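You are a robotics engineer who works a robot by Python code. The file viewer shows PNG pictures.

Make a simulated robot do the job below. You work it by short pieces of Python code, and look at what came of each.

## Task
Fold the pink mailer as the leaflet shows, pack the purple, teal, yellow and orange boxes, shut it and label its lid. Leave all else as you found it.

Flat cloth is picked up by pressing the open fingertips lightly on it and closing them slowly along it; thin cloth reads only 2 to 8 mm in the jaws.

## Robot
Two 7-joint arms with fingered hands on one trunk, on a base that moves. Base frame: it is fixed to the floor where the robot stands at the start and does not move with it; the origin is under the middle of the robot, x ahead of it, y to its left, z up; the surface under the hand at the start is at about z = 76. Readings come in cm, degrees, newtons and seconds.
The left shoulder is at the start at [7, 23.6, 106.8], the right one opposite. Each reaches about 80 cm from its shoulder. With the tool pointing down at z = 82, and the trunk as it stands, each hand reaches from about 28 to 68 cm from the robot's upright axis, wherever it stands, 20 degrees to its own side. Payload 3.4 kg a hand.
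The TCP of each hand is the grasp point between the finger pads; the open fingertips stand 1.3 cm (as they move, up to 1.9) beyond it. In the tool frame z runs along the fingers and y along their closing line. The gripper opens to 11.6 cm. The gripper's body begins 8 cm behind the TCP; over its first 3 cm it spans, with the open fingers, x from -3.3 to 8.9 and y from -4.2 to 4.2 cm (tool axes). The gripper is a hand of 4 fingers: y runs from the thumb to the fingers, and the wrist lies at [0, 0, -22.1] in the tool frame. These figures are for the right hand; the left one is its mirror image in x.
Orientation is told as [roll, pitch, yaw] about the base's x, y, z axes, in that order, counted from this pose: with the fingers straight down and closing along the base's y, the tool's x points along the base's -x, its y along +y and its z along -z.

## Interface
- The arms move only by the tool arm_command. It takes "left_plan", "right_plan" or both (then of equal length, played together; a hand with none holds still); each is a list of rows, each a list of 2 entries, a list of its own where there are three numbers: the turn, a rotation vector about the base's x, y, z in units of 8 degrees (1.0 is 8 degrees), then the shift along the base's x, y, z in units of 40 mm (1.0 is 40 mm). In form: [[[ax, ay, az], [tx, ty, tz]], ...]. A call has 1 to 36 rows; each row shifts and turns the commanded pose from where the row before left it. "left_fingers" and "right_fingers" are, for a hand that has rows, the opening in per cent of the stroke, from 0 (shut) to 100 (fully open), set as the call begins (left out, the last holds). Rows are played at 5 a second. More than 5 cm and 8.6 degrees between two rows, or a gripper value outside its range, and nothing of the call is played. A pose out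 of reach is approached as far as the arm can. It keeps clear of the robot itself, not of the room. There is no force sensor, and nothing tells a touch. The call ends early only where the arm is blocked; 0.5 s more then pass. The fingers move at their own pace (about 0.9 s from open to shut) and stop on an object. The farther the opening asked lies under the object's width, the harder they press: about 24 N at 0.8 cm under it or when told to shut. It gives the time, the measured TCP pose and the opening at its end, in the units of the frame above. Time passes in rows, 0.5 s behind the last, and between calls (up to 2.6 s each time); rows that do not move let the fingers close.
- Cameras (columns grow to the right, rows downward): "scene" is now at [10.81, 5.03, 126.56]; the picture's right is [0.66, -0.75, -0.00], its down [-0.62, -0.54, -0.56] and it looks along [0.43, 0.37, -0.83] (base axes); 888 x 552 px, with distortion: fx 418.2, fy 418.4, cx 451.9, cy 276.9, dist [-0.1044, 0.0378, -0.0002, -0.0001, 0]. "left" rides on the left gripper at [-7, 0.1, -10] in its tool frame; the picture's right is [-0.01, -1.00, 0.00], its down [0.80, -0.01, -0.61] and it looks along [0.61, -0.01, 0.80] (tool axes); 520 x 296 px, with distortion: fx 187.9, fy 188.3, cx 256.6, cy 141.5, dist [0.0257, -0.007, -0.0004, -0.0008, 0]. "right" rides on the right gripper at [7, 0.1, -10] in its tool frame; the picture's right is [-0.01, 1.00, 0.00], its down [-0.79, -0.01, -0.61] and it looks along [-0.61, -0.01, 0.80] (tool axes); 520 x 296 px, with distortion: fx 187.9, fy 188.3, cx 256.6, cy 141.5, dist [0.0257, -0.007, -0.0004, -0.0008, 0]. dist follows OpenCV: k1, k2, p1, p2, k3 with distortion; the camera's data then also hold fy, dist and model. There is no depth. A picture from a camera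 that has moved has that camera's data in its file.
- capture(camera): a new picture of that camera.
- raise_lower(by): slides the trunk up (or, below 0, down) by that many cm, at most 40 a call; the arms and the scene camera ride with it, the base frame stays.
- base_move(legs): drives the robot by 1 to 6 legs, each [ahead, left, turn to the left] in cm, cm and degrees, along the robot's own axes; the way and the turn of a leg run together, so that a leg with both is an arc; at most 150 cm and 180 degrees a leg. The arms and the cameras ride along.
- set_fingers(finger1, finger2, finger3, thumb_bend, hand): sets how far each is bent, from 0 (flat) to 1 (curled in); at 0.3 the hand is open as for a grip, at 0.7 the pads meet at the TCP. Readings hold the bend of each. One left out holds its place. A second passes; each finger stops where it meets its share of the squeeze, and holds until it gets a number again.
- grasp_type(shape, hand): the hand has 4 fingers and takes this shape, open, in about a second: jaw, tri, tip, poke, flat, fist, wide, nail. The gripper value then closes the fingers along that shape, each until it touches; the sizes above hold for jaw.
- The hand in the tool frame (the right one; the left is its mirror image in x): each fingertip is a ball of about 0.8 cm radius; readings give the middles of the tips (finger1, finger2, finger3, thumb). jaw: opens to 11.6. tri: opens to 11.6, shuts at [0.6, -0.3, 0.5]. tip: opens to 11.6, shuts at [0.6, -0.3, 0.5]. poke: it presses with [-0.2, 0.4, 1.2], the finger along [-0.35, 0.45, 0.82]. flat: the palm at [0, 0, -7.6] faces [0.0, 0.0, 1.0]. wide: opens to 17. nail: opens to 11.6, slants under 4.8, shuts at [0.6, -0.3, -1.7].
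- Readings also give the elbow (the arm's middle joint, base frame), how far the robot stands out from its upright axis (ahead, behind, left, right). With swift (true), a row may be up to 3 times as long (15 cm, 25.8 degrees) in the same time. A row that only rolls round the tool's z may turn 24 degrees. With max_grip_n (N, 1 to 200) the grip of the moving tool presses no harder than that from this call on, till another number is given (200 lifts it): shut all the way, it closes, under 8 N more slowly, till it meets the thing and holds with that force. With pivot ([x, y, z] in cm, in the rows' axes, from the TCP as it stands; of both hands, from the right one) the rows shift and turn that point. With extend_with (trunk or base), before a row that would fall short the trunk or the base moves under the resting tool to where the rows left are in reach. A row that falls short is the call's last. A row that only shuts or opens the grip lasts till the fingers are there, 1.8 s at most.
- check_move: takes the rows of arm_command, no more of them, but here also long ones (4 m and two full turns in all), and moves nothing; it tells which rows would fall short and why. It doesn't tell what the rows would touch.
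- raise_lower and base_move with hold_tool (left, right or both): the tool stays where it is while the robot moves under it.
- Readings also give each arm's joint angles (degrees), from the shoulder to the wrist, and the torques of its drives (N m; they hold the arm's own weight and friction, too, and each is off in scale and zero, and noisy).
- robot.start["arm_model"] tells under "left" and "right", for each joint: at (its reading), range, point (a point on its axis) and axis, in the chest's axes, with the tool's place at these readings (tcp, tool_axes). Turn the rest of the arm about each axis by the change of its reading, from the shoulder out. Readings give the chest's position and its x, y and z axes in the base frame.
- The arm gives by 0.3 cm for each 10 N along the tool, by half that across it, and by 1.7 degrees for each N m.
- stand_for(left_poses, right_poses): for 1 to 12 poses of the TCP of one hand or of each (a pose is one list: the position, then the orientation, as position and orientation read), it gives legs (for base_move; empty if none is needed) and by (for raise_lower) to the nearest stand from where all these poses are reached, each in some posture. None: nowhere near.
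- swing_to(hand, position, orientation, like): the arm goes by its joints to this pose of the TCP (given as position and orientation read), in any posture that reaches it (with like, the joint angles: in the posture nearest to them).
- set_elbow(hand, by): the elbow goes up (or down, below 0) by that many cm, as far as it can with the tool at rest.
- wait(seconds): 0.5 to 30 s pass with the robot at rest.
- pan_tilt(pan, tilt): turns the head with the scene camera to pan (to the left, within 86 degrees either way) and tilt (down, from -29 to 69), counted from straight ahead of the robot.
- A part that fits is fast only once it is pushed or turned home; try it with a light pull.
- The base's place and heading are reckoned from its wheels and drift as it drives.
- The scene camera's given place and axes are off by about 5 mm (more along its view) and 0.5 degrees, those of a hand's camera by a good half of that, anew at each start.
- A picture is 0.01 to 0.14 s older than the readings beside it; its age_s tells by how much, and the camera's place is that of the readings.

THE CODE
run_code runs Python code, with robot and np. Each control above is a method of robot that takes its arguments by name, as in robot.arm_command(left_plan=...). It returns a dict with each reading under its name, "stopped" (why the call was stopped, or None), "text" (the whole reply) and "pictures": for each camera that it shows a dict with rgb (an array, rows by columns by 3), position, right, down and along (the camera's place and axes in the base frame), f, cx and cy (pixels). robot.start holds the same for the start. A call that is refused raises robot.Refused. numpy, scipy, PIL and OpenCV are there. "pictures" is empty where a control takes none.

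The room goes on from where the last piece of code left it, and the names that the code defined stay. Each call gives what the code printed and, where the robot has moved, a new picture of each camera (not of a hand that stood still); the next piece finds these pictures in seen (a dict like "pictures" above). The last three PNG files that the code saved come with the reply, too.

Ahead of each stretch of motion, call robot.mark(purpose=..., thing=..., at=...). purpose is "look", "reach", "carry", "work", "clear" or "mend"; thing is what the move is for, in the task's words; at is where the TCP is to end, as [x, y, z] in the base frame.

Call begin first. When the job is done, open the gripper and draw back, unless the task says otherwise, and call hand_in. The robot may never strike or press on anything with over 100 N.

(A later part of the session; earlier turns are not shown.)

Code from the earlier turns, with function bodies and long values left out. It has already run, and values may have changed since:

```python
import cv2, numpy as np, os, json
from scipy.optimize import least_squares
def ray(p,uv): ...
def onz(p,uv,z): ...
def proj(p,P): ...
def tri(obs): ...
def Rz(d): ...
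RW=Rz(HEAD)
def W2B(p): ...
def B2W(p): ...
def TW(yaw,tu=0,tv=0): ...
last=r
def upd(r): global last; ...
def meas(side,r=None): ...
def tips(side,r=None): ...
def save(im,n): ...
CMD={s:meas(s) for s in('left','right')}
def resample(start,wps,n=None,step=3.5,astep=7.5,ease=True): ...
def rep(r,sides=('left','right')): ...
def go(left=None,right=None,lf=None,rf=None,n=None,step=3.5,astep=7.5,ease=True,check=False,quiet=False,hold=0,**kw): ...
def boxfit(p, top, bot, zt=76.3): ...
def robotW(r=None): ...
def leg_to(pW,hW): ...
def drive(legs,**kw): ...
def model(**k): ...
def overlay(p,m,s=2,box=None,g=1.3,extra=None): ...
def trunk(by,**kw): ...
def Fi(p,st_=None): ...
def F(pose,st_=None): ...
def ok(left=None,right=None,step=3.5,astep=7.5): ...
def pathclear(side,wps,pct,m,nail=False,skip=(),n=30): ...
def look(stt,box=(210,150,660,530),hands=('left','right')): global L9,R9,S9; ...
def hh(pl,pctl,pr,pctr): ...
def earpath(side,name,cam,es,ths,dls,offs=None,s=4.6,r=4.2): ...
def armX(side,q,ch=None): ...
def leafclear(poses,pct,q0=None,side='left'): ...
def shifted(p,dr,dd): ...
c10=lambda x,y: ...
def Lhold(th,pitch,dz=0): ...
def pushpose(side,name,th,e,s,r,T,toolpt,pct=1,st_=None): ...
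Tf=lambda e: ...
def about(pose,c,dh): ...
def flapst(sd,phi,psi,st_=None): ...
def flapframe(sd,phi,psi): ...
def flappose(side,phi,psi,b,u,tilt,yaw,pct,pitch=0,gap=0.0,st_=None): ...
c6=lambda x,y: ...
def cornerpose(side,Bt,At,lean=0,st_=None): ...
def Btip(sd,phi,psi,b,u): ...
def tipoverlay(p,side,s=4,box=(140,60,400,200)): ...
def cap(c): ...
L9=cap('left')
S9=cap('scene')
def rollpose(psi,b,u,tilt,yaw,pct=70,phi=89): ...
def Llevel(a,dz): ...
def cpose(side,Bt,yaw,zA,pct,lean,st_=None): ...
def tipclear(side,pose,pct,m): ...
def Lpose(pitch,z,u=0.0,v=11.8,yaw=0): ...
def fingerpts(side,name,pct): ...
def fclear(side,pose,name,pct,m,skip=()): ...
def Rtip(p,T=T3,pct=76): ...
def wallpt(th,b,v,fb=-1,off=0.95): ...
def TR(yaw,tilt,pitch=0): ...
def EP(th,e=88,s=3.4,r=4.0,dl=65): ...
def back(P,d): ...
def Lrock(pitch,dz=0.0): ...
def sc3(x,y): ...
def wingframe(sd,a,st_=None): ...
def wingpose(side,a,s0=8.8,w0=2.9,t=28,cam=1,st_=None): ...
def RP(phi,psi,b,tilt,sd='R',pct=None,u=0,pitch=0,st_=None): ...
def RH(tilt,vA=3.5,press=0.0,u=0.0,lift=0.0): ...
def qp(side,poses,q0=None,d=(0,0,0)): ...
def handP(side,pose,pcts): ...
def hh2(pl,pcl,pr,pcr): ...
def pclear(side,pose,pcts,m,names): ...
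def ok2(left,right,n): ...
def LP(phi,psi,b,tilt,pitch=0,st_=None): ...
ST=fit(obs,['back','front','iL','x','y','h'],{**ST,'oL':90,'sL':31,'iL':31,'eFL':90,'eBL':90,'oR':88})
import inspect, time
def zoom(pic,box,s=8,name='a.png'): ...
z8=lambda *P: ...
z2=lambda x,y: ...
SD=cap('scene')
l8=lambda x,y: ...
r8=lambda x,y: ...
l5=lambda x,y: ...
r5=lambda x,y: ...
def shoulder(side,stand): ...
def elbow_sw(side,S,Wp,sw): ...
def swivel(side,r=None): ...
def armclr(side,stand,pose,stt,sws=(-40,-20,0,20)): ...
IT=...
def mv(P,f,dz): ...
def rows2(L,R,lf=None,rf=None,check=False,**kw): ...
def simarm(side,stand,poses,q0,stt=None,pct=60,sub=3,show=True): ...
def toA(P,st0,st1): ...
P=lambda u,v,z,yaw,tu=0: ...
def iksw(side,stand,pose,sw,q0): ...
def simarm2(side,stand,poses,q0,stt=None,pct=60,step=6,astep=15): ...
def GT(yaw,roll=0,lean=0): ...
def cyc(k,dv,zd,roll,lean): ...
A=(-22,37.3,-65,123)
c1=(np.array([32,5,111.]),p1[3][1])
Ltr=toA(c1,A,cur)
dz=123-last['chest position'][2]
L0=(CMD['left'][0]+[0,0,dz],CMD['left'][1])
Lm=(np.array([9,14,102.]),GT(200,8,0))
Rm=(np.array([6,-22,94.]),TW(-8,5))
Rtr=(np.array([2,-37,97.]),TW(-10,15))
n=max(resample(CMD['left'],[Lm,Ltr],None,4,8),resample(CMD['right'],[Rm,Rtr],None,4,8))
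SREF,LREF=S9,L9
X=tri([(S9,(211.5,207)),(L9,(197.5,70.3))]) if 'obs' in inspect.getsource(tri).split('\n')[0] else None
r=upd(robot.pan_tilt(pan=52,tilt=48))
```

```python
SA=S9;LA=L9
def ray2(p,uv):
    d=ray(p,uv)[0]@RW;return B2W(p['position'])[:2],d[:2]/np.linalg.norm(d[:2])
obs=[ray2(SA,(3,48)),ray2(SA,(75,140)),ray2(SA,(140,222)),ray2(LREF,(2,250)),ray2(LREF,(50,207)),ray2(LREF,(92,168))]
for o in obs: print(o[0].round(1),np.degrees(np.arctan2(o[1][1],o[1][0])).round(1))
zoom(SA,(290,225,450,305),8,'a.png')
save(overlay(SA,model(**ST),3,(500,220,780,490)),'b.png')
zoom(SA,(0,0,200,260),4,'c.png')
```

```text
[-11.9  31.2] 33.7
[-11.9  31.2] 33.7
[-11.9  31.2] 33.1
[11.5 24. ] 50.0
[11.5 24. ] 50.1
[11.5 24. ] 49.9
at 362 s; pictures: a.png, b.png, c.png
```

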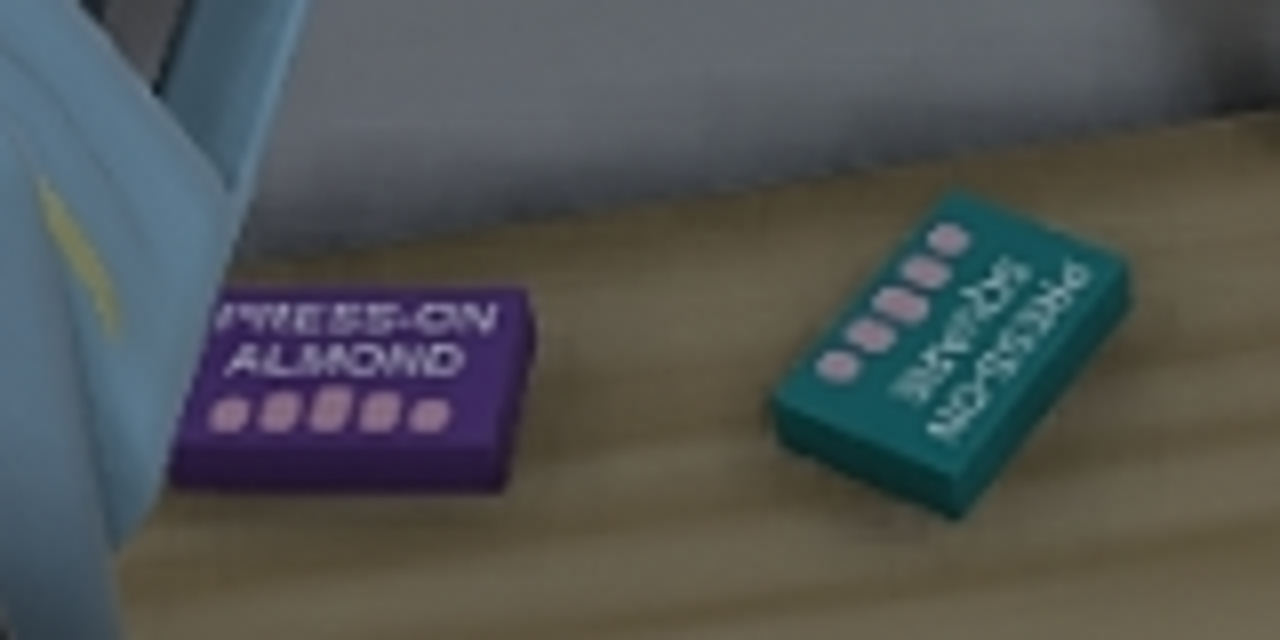

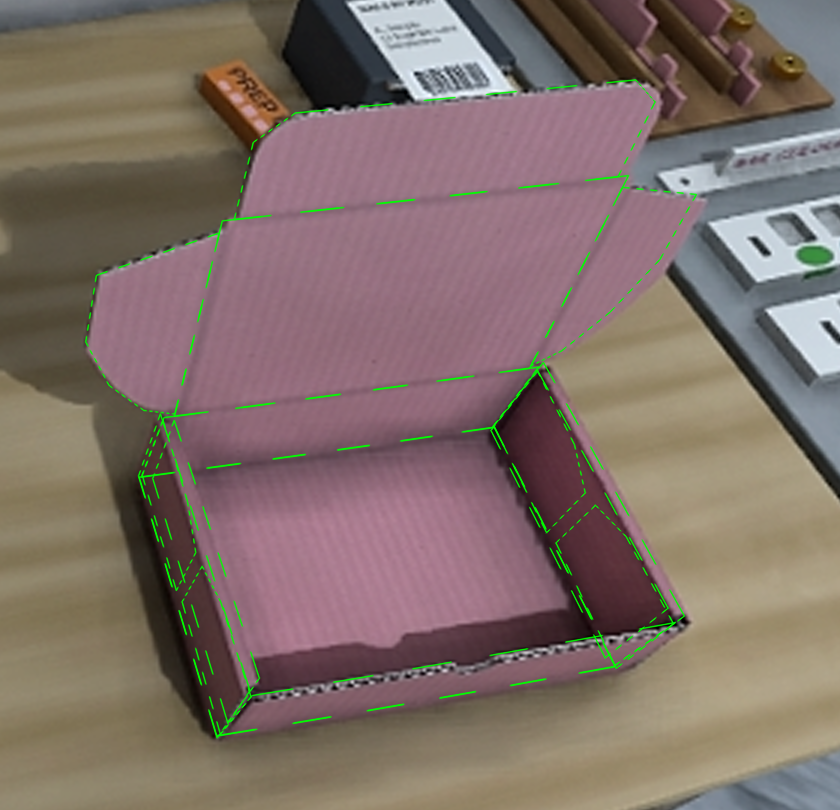

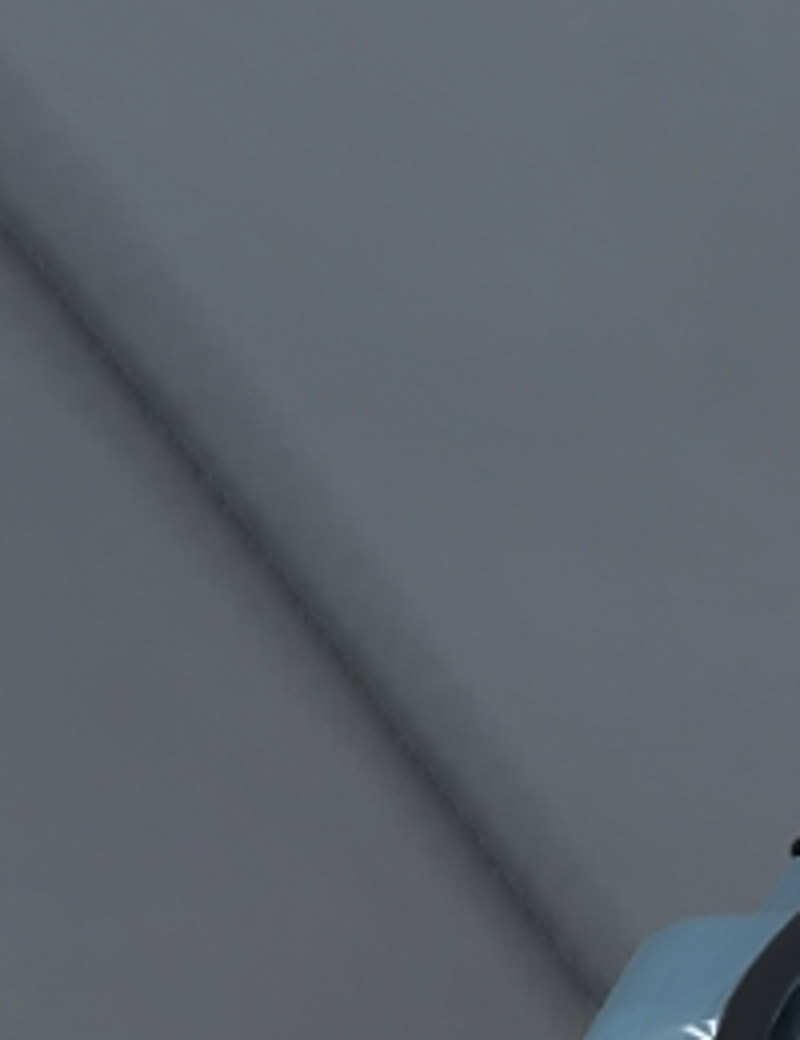

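```python
z8=lambda *P:[np.array([290+(x+.5)/8-.5,225+(y+.5)/8-.5]) for x,y in P]
print('teal',boxfit(SA,z8((957,188),(1128,259),(957,478),(772,397)),dict(zip((1,2,3),z8((1131,298),(958,520),(780,442)))),76.03))
a,b,c=[B2W(onz(SA,p,77.89)) for p in z8((527,287),(497,447),(180,445))];print(a,b,c)
e1=(a-b)/np.linalg.norm(a-b);e2=(c-b)/np.linalg.norm(c-b);print(b+e1*2.9+e2*4.5,np.degrees(np.arctan2(-e2[0],e2[1])))
p0,h0=robotW();A=(*B2W(last['chest position'])[:2],h0,last['chest position'][2]);print(A)
def cyc2(c,yw,lean,zg,dv,yd,zd):
    g=(np.r_[c,zg],GT(yw,0,lean));d=F((np.array([0,dv,zd]),GT(yd,0,lean)));yd=yd+ST['h']
    a=(d[0]+[-.6,0,15],d[1]);b=(np.array([14,0,107.]),GT(yd+.1*(yw-yd),0,18));c1=(np.array([31,6,108.]),GT(yd+.4*(yw-yd),0,15));g1=(g[0]+[-2,-3,17],GT(yd+.95*(yw-yd),0,lean));g2=(g[0]+[-.5,0,7],g[1])
    return [d,a,b,c1,g1,g2,g]
p1=cyc2([53.4,43.9],168.3,8,77.75,3.8,90,78.0);p2=cyc2([51.4,27.5],139.8,8,77.75,-3.8,180,78.0);p3=cyc2([46.2,55.5],176.5,4,77.62,3.8,90,79.75)
q=simarm('left',A,[CMD['left']]+p1[4:]+p1[-2::-1]+p1[1:3]+p2[3:]+p2[-2::-1]+p2[1:3]+p3[3:]+p3[-2::-1],last['left_joint angles'],pct=80,sub=4)
```

```text
teal (array([ 51.39,  26.86, -40.85,   9.15,   5.75,   1.7 ]), np.float64(0.37693192006031495))
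[55.36 38.23 77.89] [49.57 39.39 77.89] [51.51 47.75 77.89]
[53.43 43.21 77.89] -13.022993019054761
(np.float64(-22.072805839967327), np.float64(37.44692614045393), -64.4, 123.11)
[ 32.   6. 111.] q [  81.   60.  -63.   96.   75. -105.   41.] err 0.0 d 43 sw -16 leaf 13.7 lid 23.7 hand 8.3
[51. 41. 95.] q [ 69. 108. -88.  84.  95. -65. -66.] err 0.0 d 47 sw 18 leaf 16.0 lid 39.5 hand 35.3
[53. 44. 85.] q [  65.   98. -104.   69.  107.  -48.  -71.] err 0.0 d 51 sw 35 leaf 14.3 lid 39.2 hand 38.7
[53. 44. 78.] q [  57.   85. -112.   55.  126.  -38.  -81.] err 0.0 d 54 sw 51 leaf 11.7 lid 37.4 hand 37.8
[53. 44. 85.] q [  63.   98. -102.   69.  107.  -48.  -71.] err 0.0 d 51 sw 35 leaf 14.4 lid 39.2 hand 38.7
[51. 41. 95.] q [ 66. 108. -86.  84.  96. -64. -66.] err 0.0 d 47 sw 19 leaf 16.3 lid 39.5 hand 35.3
[ 31.   6. 108.] q [ 82.  68. -69. 102.  81. -91. -55.] err 0.0 d 41 sw -10 leaf 13.9 lid 21.3 hand 3.8
[ 14.   0. 107.] q [ 82.  52. -72. 113.  79. -88. -53.] err 0.0 d 37 sw -10 leaf 13.2 lid 19.7 hand 2.0
[11. -0. 93.] q [ 71.  42. -82. 103.  72. -81. -60.] err 0.0 d 40 sw -8 leaf 9.1 lid 9.5 hand 3.0
[11. -0. 78.] q [ 59.  36. -90.  86.  61. -64. -64.] err 0.0 d 46 sw -6 leaf 3.9 lid 3.7 hand 1.4
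[11. -0. 93.] q [ 71.  42. -82. 103.  72. -81. -60.] err 0.0 d 40 sw -8 leaf 9.1 lid 9.5 hand 3.0
[ 14.   0. 107.] q [ 82.  52. -72. 113.  79. -88. -53.] err 0.0 d 37 sw -10 leaf 13.2 lid 19.7 hand 2.0
[ 31.   6. 108.] q [  83.   61.  -71.  100.   74. -101.  -10.] err 0.0 d 42 sw -10 leaf 13.8 lid 20.1 hand 5.7
[49. 24. 95.] q [ 69.  88. -80.  80.  88. -72. -71.] err 0.0 d 48 sw 8 leaf 13.8 lid 30.0 hand 24.2
[51. 28. 85.] q [ 59.  83. -87.  69.  95. -55. -81.] err 0.0 d 51 sw 21 leaf 12.2 lid 28.7 hand 27.5
[51. 28. 78.] q [ 52.  72. -89.  55. 102. -47. -87.] err 0.0 d 54 sw 27 leaf 9.4 lid 27.4 hand 27.0
[51. 28. 85.] q [ 58.  83. -86.  69.  95. -55. -81.] err 0.0 d 51 sw 21 leaf 12.2 lid 28.7 hand 27.5
[49. 24. 95.] q [ 68.  88. -79.  80.  88. -72. -71.] err 0.0 d 48 sw 7 leaf 13.8 lid 30.1 hand 24.2
[ 31.   6. 108.] q [  84.   62.  -72.  100.   74. -101.  -10.] err 0.0 d 42 sw -10 leaf 14.0 lid 20.1 hand 5.7
[ 14.   0. 107.] q [  85.   35.  -76.  101.   72. -111.   27.] err 0.0 d 41 sw -10 leaf 13.8 lid 19.0 hand 5.1
[10. -8. 93.] q [ 74.  18. -81.  73.  67. -92.  22.] err 0.0 d 50 sw -13 leaf 11.6 lid 10.2 hand 6.5
[11. -8. 78.] q [ 62.  10. -87.  51.  61. -74.  16.] err 0.0 d 55 sw -12 leaf 9.6 lid 6.7 hand 1.0
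[10. -8. 93.] q [ 74.  18. -81.  73.  67. -92.  22.] err 0.0 d 50 sw -13 leaf 11.6 lid 10.2 hand 6.5
[ 14.   0. 107.] q [  85.   35.  -76.  101.   72. -111.   27.] err 0.0 d 41 sw -10 leaf 13.8 lid 19.0 hand 5.1
[ 31.   6. 108.] q [ 83.  68. -71. 103.  81. -91. -51.] err 0.0 d 41 sw -10 leaf 14.0 lid 21.2 hand 3.8
[44. 52. 95.] q [ 80. 130. -99.  97.  93. -69. -67.] err 0.0 d 43 sw 16 leaf 14.9 lid 39.5 hand 40.0
[46. 56. 85.] q [  86.  121. -120.   82.   96.  -54.  -70.] err 0.0 d 47 sw 26 leaf 11.3 lid 39.5 hand 43.9
[46. 56. 78.] q [  99.  112. -143.   70.  103.  -44.  -75.] err 0.0 d 51 sw 36 leaf 9.2 lid 39.5 hand 43.6
[46. 56. 85.] q [  87.  121. -120.   82.   95.  -55.  -70.] err 0.0 d 47 sw 26 leaf 11.2 lid 39.5 hand 43.9
[44. 52. 95.] q [ 81. 130. -99.  97.  93. -70. -67.] err 0.0 d 43 sw 15 leaf 14.9 lid 39.5 hand 40.0
[ 31.   6. 108.] q [ 91.  69. -80. 103.  83. -89. -51.] err 0.0 d 41 sw -6 leaf 14.9 lid 21.2 hand 3.8
[ 14.   0. 107.] q [ 90.  53. -81. 113.  82. -84. -51.] err 0.0 d 37 sw -4 leaf 14.6 lid 19.8 hand 2.0
[11. -0. 95.] q [ 81.  40. -90. 100.  80. -82. -60.] err 0.0 d 42 sw -2 leaf 11.7 lid 10.9 hand 3.2
[11. -0. 80.] q [ 67.  34. -97.  85.  70. -66. -64.] err 0.0 d 46 sw 0 leaf 6.7 lid 3.5 hand 1.4
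at 362 s; pictures: none, as the robot has not moved
```

```python
IT['purple']=(np.array([53.4,43.4]),-12.3,5.82,9.04,1.86);IT['teal']=(np.array([51.4,26.95]),49.4,5.85,9.0,1.82)
def itembox(k,c=None,yaw=None,z0=76.03):
    c0,y0,a,b,h=IT[k];c=c0 if c is None else c;R=Rz(y0 if yaw is None else yaw)
    C=np.array([np.r_[c,0]+R@[sx*a/2,sy*b/2,0] for sx,sy in((1,1),(1,-1),(-1,-1),(-1,1))])
    return {k:C+[0,0,z0+h],k+'b':C+[0,0,z0]}
p1=cyc2(IT['purple'][0],167.7,8,77.75,3.8,90,78.0)
robot.mark(purpose='reach',thing='purple box',at=W2B(p1[-1][0]).tolist())
wp=p1[4:6]
if ok(left=wp): r=go(left=wp,lf=100,step=4,astep=8)
print(swivel('left'))
L9=cap('left');save(overlay(L9,itembox('purple'),3),'a.png')
```

```text
left pos [53.05 43.11 84.61] err [ 0.15 -0.29 -0.14] aerr 0.4 open 11.48 bend [0.3, 0.3, 0.3, 0.31] 
   q [56.6, 97.7, -96.6, 69.9, 107.1, -47.4, -70.5] tq [4.1, 6.75, 3.95, -1.61, -0.1, -0.03, -0.03] elbow [ 27.  54. 123.]
35.8
at 366 s; pictures: scene, left, a.png
```

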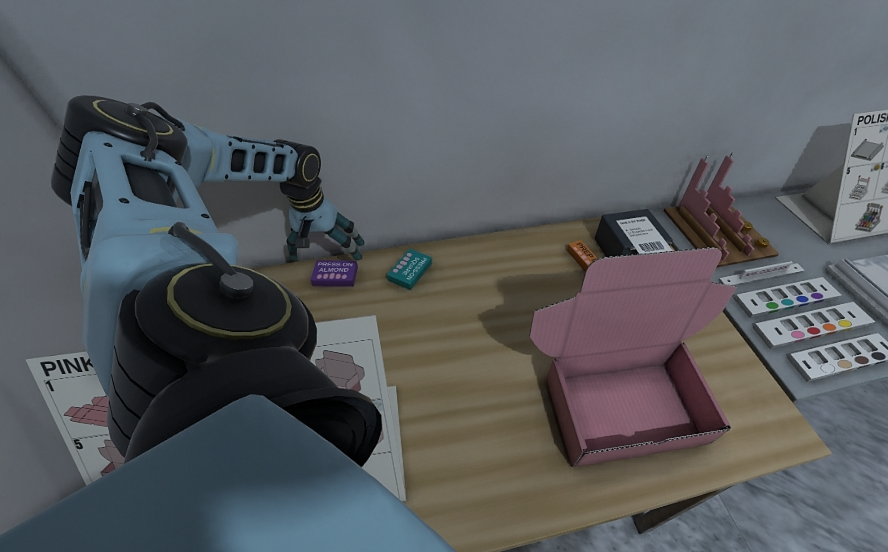

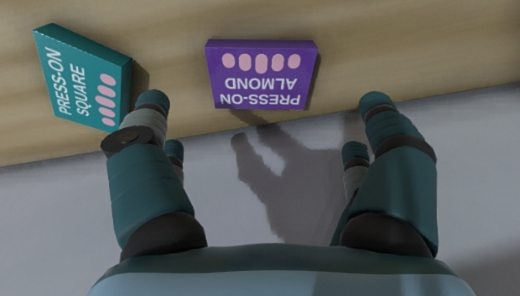

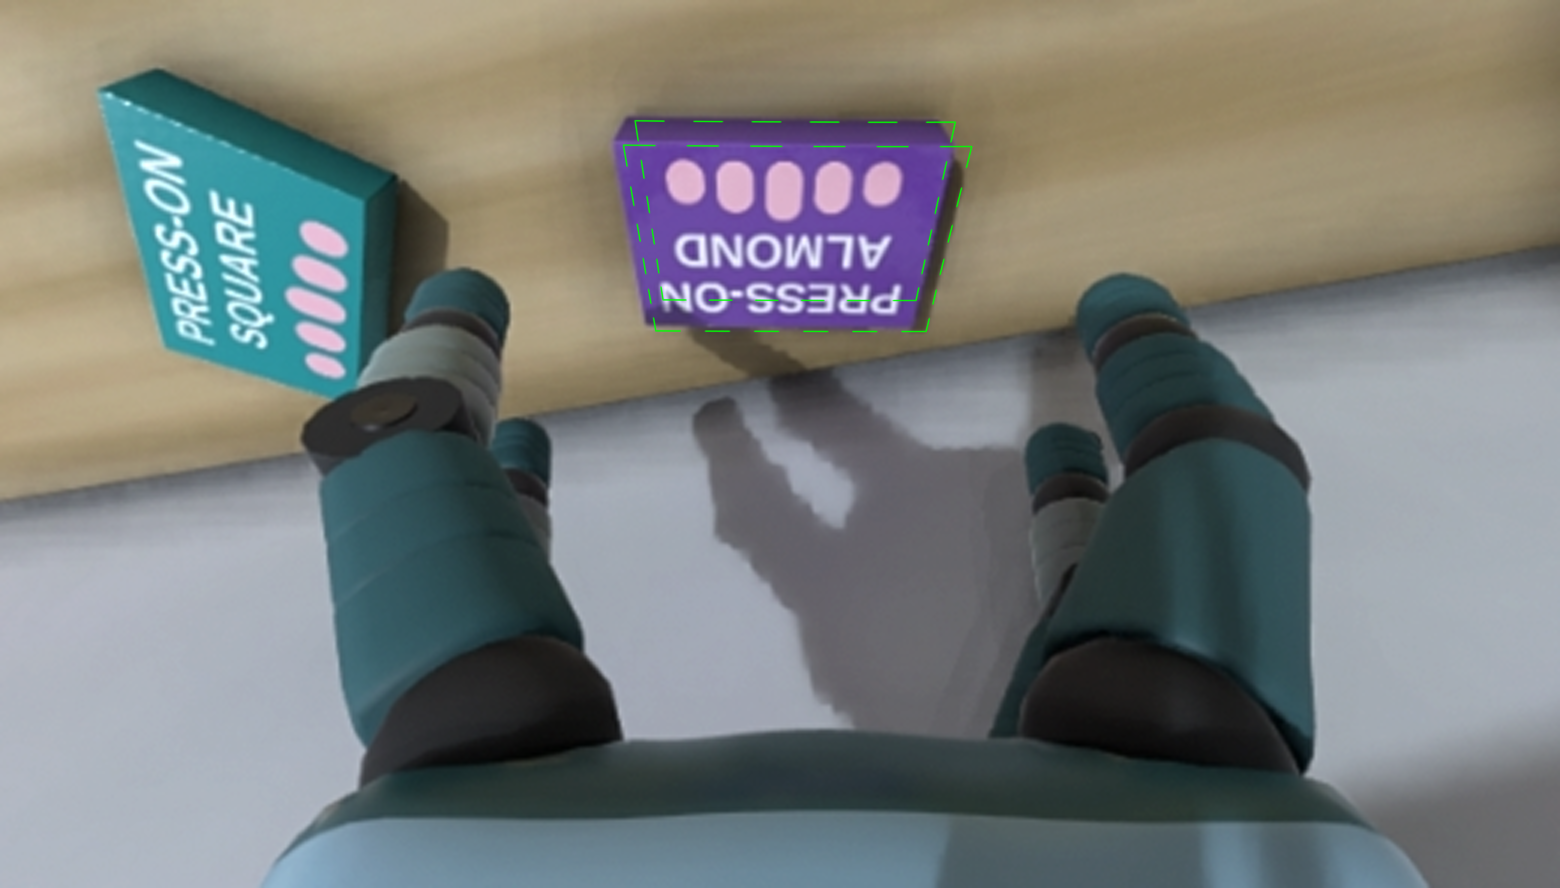

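```python
h3_=lambda *P:[np.array([(x+.5)/3-.5,(y+.5)/3-.5]) for x,y in P]
def cornerfit(p,k,top,bot={}):
    "top/bot: {corner index: pixel}; sizes fixed"
    def f(x):
        b=itembox(k,x[:2],x[2]);return np.concatenate([proj(p,W2B(b[k][i]))[0]-uv for i,uv in top.items()]+[proj(p,W2B(b[k+'b'][i]))[0]-uv for i,uv in bot.items()])
    s=least_squares(f,np.r_[IT[k][0],IT[k][1]]);return s.x,np.abs(s.fun).max()
def autofit(p,k,tops,bots=()):
    b=itembox(k);pt=proj(p,[W2B(x) for x in b[k]]);pb=proj(p,[W2B(x) for x in b[k+'b']])
    x,e=cornerfit(p,k,{int(np.argmin(np.linalg.norm(pt-t,axis=1))):t for t in tops},{int(np.argmin(np.linalg.norm(pb-t,axis=1))):t for t in bots})
    print(k,x.round(2),round(e,1));IT[k]=(x[:2],x[2])+IT[k][2:];return x
autofit(L9,'purple',h3_((614,141),(955,146),(912,328),(645,324)),h3_((627,117),(941,121)))
autofit(L9,'teal',h3_((100,90),(364,198),(165,348)),h3_((157,68),(398,178)))
CMD['left']=meas('left');CMD['right']=meas('right')
g=(np.r_[IT['purple'][0],77.78],GT(180+IT['purple'][1],0,8))
if ok(left=[g]):
    r=go(left=[(g[0]+[0,0,3],g[1]),g],step=2.5);print(tips('left').round(2))
    r=go(left=[],n=3,lf=0,max_grip_n=10);print(tips('left').round(2))
```

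```text
purple [ 53.28  43.08 -12.93] 1.4
teal [51.2  27.05 49.75] 2.5
left pos [53.12 43.17 77.82] err [-0.16  0.09  0.04] aerr 0.2 open 11.48 bend [0.3, 0.3, 0.3, 0.31] 
   q [50.4, 86.5, -102.9, 57.7, 120.3, -38.5, -78.6] tq [4.49, 7.92, 2.72, -2.39, -0.09, 0.1, -0.02] elbow [ 28.  51. 120.]
[[49.95 37.11 77.12]
 [53.62 36.25 77.56]
 [56.54 49.07 77.61]
 [52.78 50.01 77.23]]
left pos [53.11 43.15 77.8 ] err [-0.16  0.07  0.02] aerr 0.2 open 8.16 bend [0.4, 0.4, 0.43, 0.43] 
   q [50.4, 86.5, -102.9, 57.8, 120.1, -38.5, -78.5] tq [4.84, 8.45, 2.87, -2.64, -0.02, 0.07, -0.08] elbow [ 28.  51. 120.]
[[50.16 38.49 77.  ]
 [53.88 37.69 77.55]
 [56.13 47.38 77.57]
 [52.39 48.26 77.15]]
at 369 s; pictures: scene, left
```

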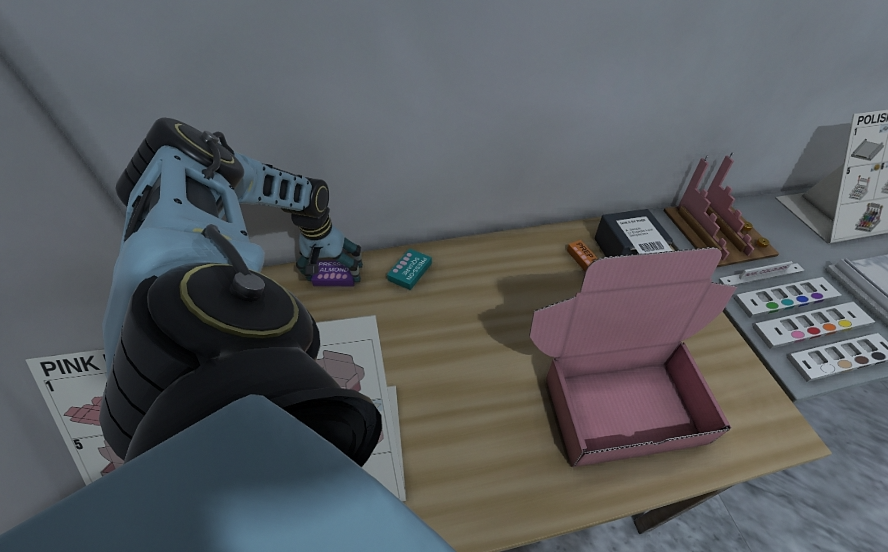

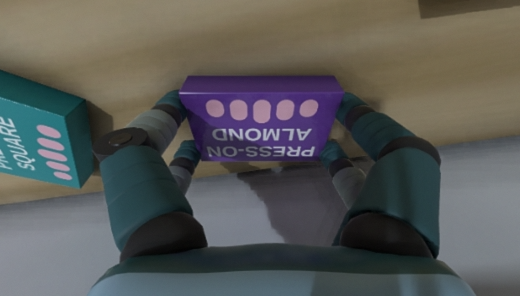

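```python
def cyc2(c,yw,lean,zg,dv,yd,zd):
    g=(np.r_[c,zg],GT(yw,0,lean));d=F((np.array([0,dv,zd]),GT(yd,0,lean)));yd=yd+ST['h']
    a=(d[0]+[-.5,0,11],d[1]);a2=(np.array([10.5,.5*d[0][1]+1,101.]),GT(yd,0,lean+4));b=(np.array([15,3,108.]),GT(yd+.1*(yw-yd),0,16));c1=(np.array([30,8,109.]),GT(yd+.4*(yw-yd),0,15));g1=(g[0]+[-3,-3,17],GT(yd+.95*(yw-yd),0,lean));g2=(g[0]+[-.5,0,7],g[1])
    return [d,a,a2,b,c1,g1,g2,g]
p1=cyc2(IT['purple'][0],180+IT['purple'][1],8,77.78,3.8,90,78.05)
wp=p1[-2:0:-1]
print(simarm2('left',A,[CMD['left']]+wp,last['left_joint angles'])[0],pathclear('left',wp,75,model(**ST)))
robot.mark(purpose='carry',thing='purple box',at=W2B(p1[0][0]).tolist())
if ok(left=wp): r=go(left=wp,step=4,astep=8)
print(swivel('left'))
look(ST,box=(450,120,800,490),hands=('left',))
```

```text
{'err': 0.0, 'leaf': 5.8, 'lid': 7.0, 'marg': 19.4, 'dq': 12.5, 'q2': 110.1, 'q4': 55.7} {}
left pos [10.7  -0.27 89.19] err [-0.13 -0.05  0.14] aerr 0.4 open 8.12 bend [0.4, 0.4, 0.43, 0.44] 
   q [63.9, 40.6, -79.0, 100.6, 65.6, -80.6, -61.5] tq [13.69, 1.08, 5.1, 2.96, -0.02, 0.06, -0.1] elbow [ 25.  30. 114.]
-12.1
at 376 s; pictures: scene, left, a.png, b.png
```

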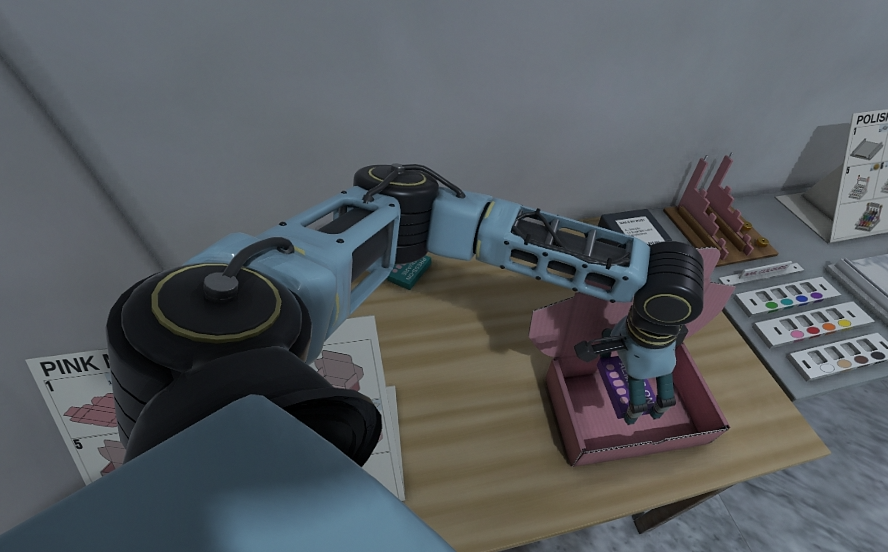

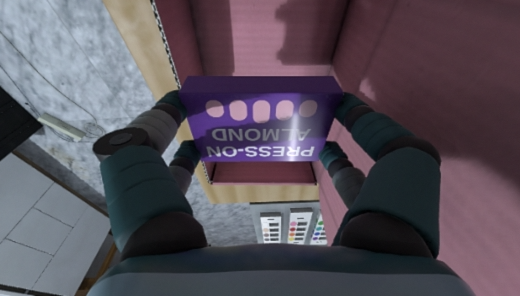

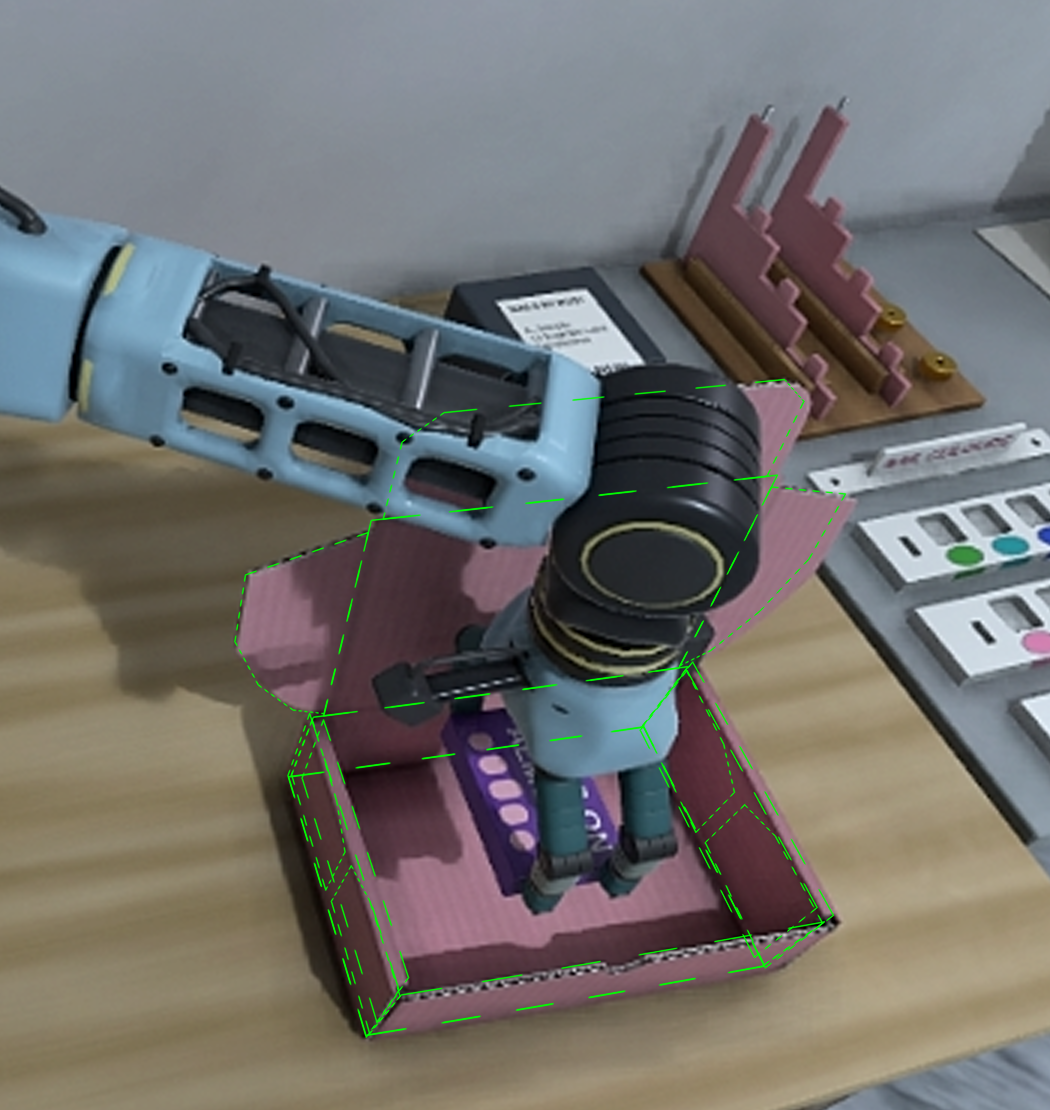

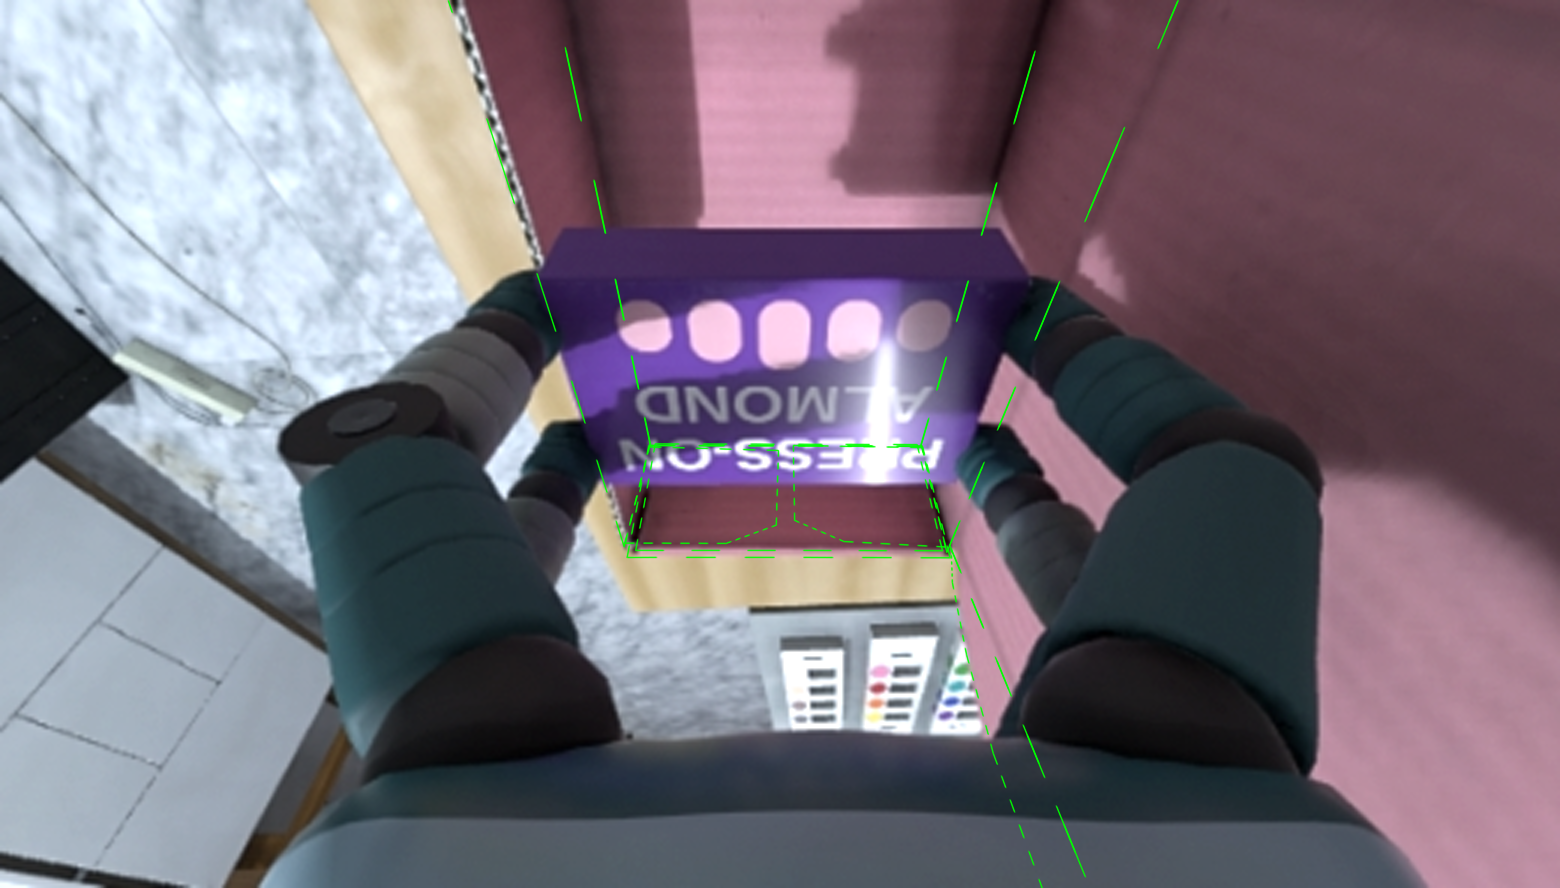

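```python
ST.update(x=11.3,y=-4.2)
d=F((np.array([0.15,4.1,78.05]),GT(90,0,8)))
print(simarm2('left',A,[CMD['left'],d],last['left_joint angles'])[0])
if ok(left=[d]):
    r=go(left=[(d[0]+[0,0,7],d[1]),d],step=3);print(Fi(tips('left')).round(2))
    robot.mark(purpose='clear',thing='purple box',at=W2B(d[0]+[0,0,11]).tolist())
    r=go(left=[],n=2,lf=81);print(Fi(tips('left')).round(2))
```

```text
{'err': 0.0, 'leaf': 2.6, 'lid': 3.8, 'marg': 35.2, 'dq': 8.1, 'q2': 40.8, 'q4': 86.3}
left pos [11.85 -0.14 78.18] err [ 0.05 -0.01  0.13] aerr 0.5 open 8.11 bend [0.4, 0.4, 0.43, 0.44] 
   q [54.6, 36.0, -83.2, 86.9, 58.3, -67.5, -66.3] tq [12.34, 1.41, 4.04, 3.1, -0.04, 0.11, -0.05] elbow [ 23.  30. 110.]
[[-5.    5.93 77.38]
 [-4.95  2.13 77.91]
 [ 4.92  2.17 77.94]
 [ 4.88  5.88 77.59]]
left pos [11.77 -0.17 78.13] err [-0.04 -0.04  0.08] aerr 0.5 open 9.35 bend [0.38, 0.37, 0.38, 0.38] 
   q [54.5, 36.1, -83.2, 86.9, 58.3, -67.4, -66.2] tq [13.37, 1.07, 4.56, 3.01, -0.07, 0.03, -0.05] elbow [ 23.  30. 110.]
[[-5.32  5.92 77.43]
 [-5.44  2.17 77.97]
 [ 5.6   2.04 77.94]
 [ 5.61  5.75 77.58]]
at 378 s; pictures: scene, left
```

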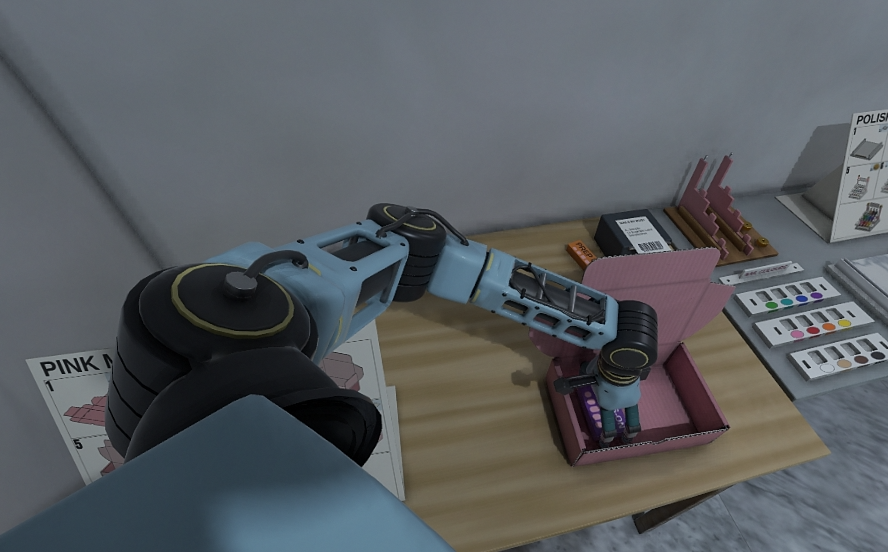

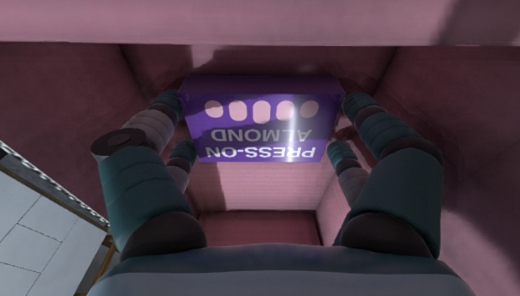

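```python
p2=cyc2(IT['teal'][0],90+IT['teal'][1],8,77.78,-3.9,180,78.05)
wp=[(CMD['left'][0]+[-.2,0,8],CMD['left'][1]),p1[2],p1[3],p1[4],p2[5],p2[6]]
print(simarm2('left',A,[CMD['left']]+wp+[p2[7]],last['left_joint angles'])[0],pathclear('left',wp,81,model(**ST)))
robot.mark(purpose='reach',thing='teal box',at=W2B(p2[-1][0]).tolist())
if ok(left=wp): r=go(left=wp,step=4,astep=8)
print(swivel('left'))
L9=cap('left');save(overlay(L9,itembox('teal'),3),'a.png')
```

```text
{'err': 0.0, 'leaf': 2.4, 'lid': 3.9, 'marg': 20.7, 'dq': 12.5, 'q2': 89.0, 'q4': 55.0} {'tip-': (1.1, 'back'), 'mid-': (1.3, 'back')}
left pos [50.52 27.14 84.84] err [-0.18  0.09  0.06] aerr 0.4 open 9.33 bend [0.38, 0.37, 0.38, 0.38] 
   q [46.2, 83.1, -71.7, 70.9, 91.9, -57.0, -78.7] tq [8.21, 8.56, 4.4, -0.09, -0.08, 0.0, -0.03] elbow [ 29.  49. 120.]
17.7
at 384 s; pictures: scene, left, a.png
```

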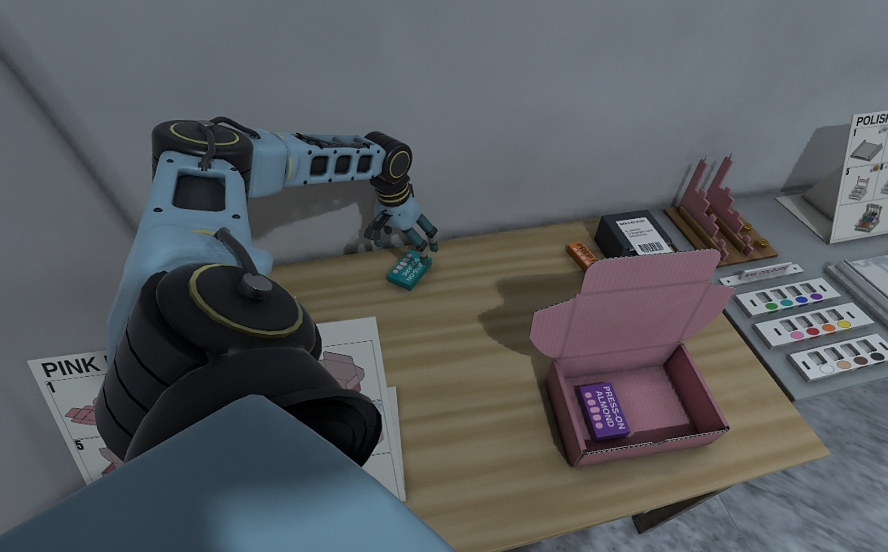

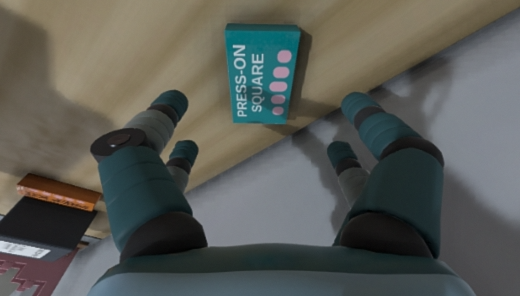

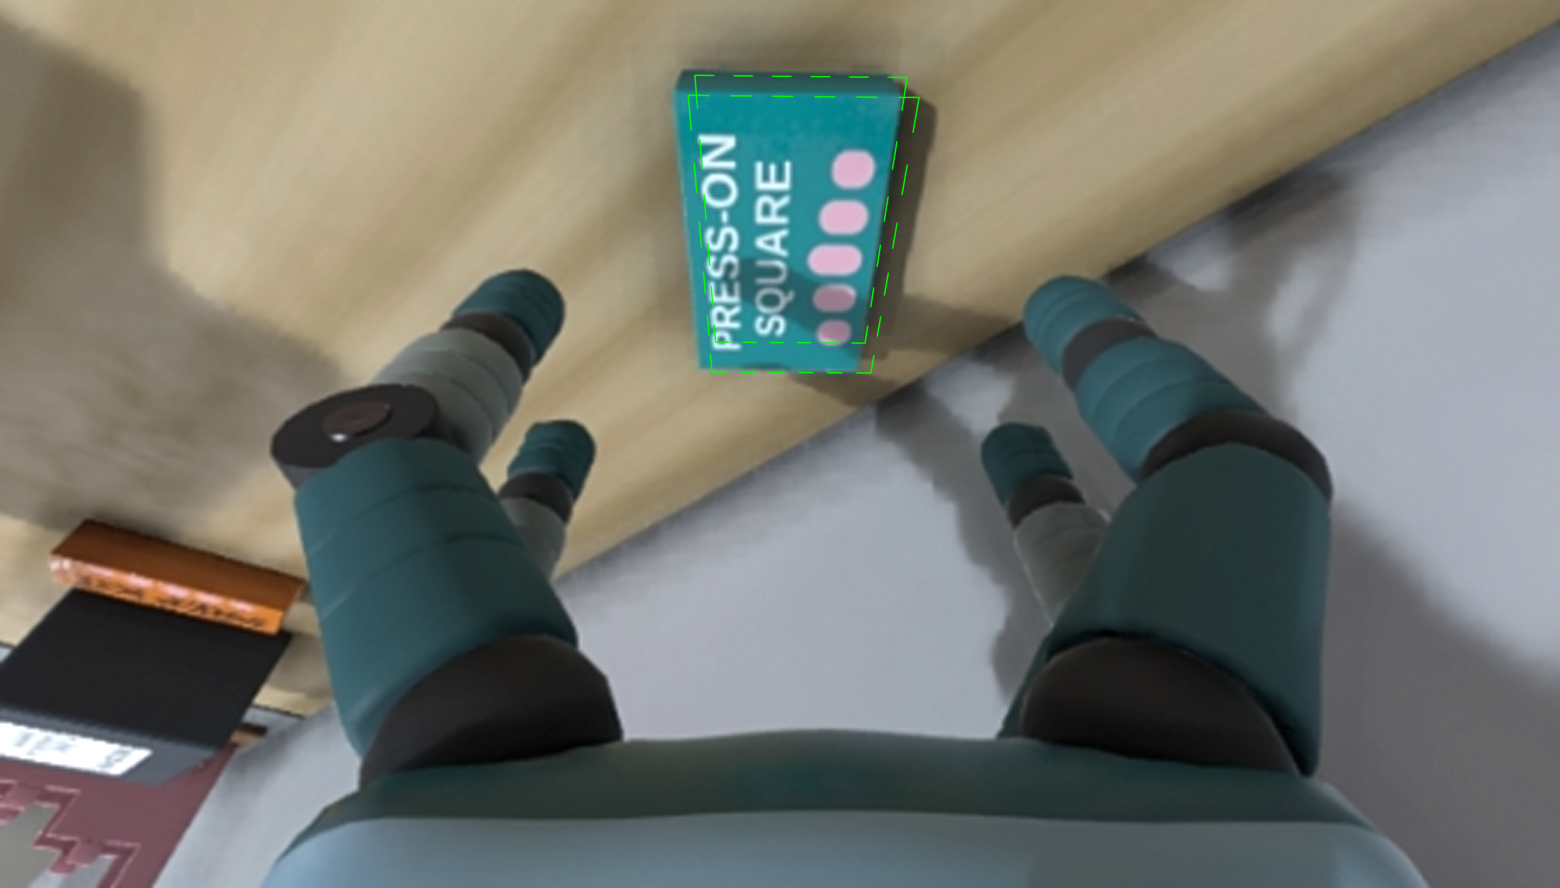

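```python
autofit(L9,'teal',h3_((675,91),(903,94),(859,370),(699,368)),h3_((682,69),(894,73)))
g=(np.r_[IT['teal'][0]+[.15,-.08],77.72],GT(90+IT['teal'][1],0,8))
if ok(left=[g]):
    r=go(left=[(g[0]+[0,0,3],g[1]),g],step=2.5,lf=70);print(tips('left').round(2))
    r=go(left=[],n=3,lf=0,max_grip_n=10);print(tips('left').round(2))
```

```text
teal [50.88 26.81 49.3 ] 0.7
left pos [51.08 26.84 77.77] err [0.05 0.11 0.05] aerr 0.5 open 8.03 bend [0.42, 0.42, 0.42, 0.43] 
   q [41.4, 72.2, -72.4, 56.5, 94.0, -50.5, -85.1] tq [8.51, 8.26, 3.82, -0.51, -0.1, 0.11, -0.01] elbow [ 28.  45. 116.]
[[46.5  24.34 76.98]
 [49.35 21.93 77.56]
 [55.78 29.3  77.55]
 [52.83 31.65 77.16]]
left pos [51.06 26.82 77.79] err [0.03 0.09 0.07] aerr 0.5 open 5.16 bend [0.51, 0.51, 0.53, 0.52] 
   q [41.4, 72.2, -72.4, 56.7, 93.9, -50.5, -84.9] tq [8.78, 8.69, 3.8, -0.45, -0.01, 0.03, -0.06] elbow [ 28.  45. 116.]
[[47.41 25.37 77.05]
 [50.19 22.9  77.63]
 [54.7  27.99 77.52]
 [51.85 30.52 77.12]]
at 388 s; pictures: scene, left
```

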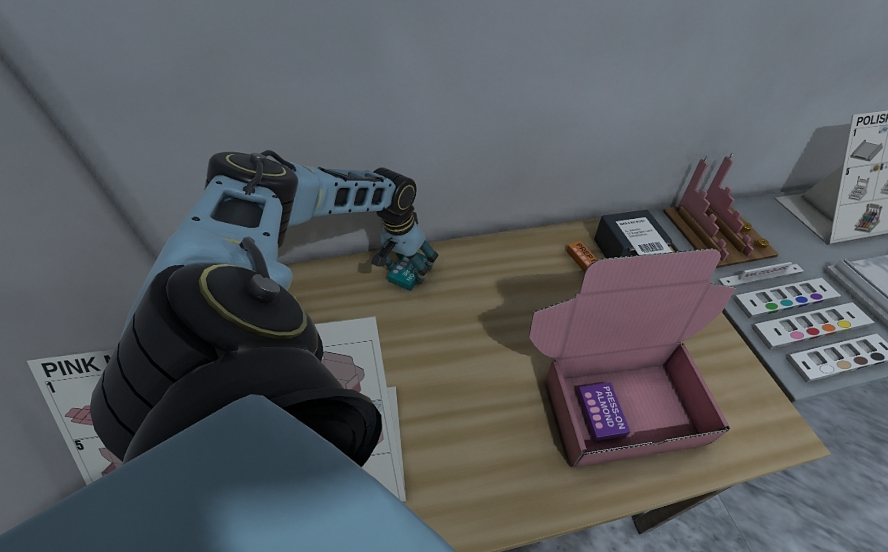

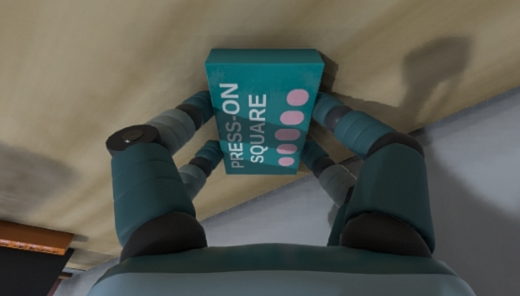

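```python
p2=cyc2(IT['teal'][0],90+IT['teal'][1],8,77.72,-3.9,180,77.95)
p2[3]=(np.array([15,2,108.5]),GT(170,0,16))
wp=p2[-2:0:-1]
print(simarm2('left',A,[CMD['left']]+wp+[p2[0]],last['left_joint angles'])[0],pathclear('left',wp+[p2[0]],50,model(**ST)))
robot.mark(purpose='carry',thing='teal box',at=W2B(p2[0][0]).tolist())
if ok(left=wp): r=go(left=wp,step=4,astep=8)
print(swivel('left'))
look(ST,box=(450,120,800,490),hands=('left',))
```

```text
{'err': 0.0, 'leaf': 8.5, 'lid': 7.1, 'marg': 0.0, 'dq': 14.8, 'q2': 88.4, 'q4': 49.4} {'tip+': (0.1, 'base'), 'mid+': (1.1, 'base'), 'tip-': (0.1, 'base'), 'mid-': (1.1, 'base')}
left pos [10.53 -8.35 89.04] err [ 0.07 -0.27  0.09] aerr 0.6 open 5.11 bend [0.51, 0.52, 0.53, 0.52] 
   q [76.2, 17.0, -90.8, 67.9, 72.0, -83.6, 22.1] tq [16.19, -0.14, 4.51, 1.74, -0.11, -0.03, -0.05] elbow [ 18.  20. 116.]
-3.8
at 393 s; pictures: scene, left, a.png, b.png
```

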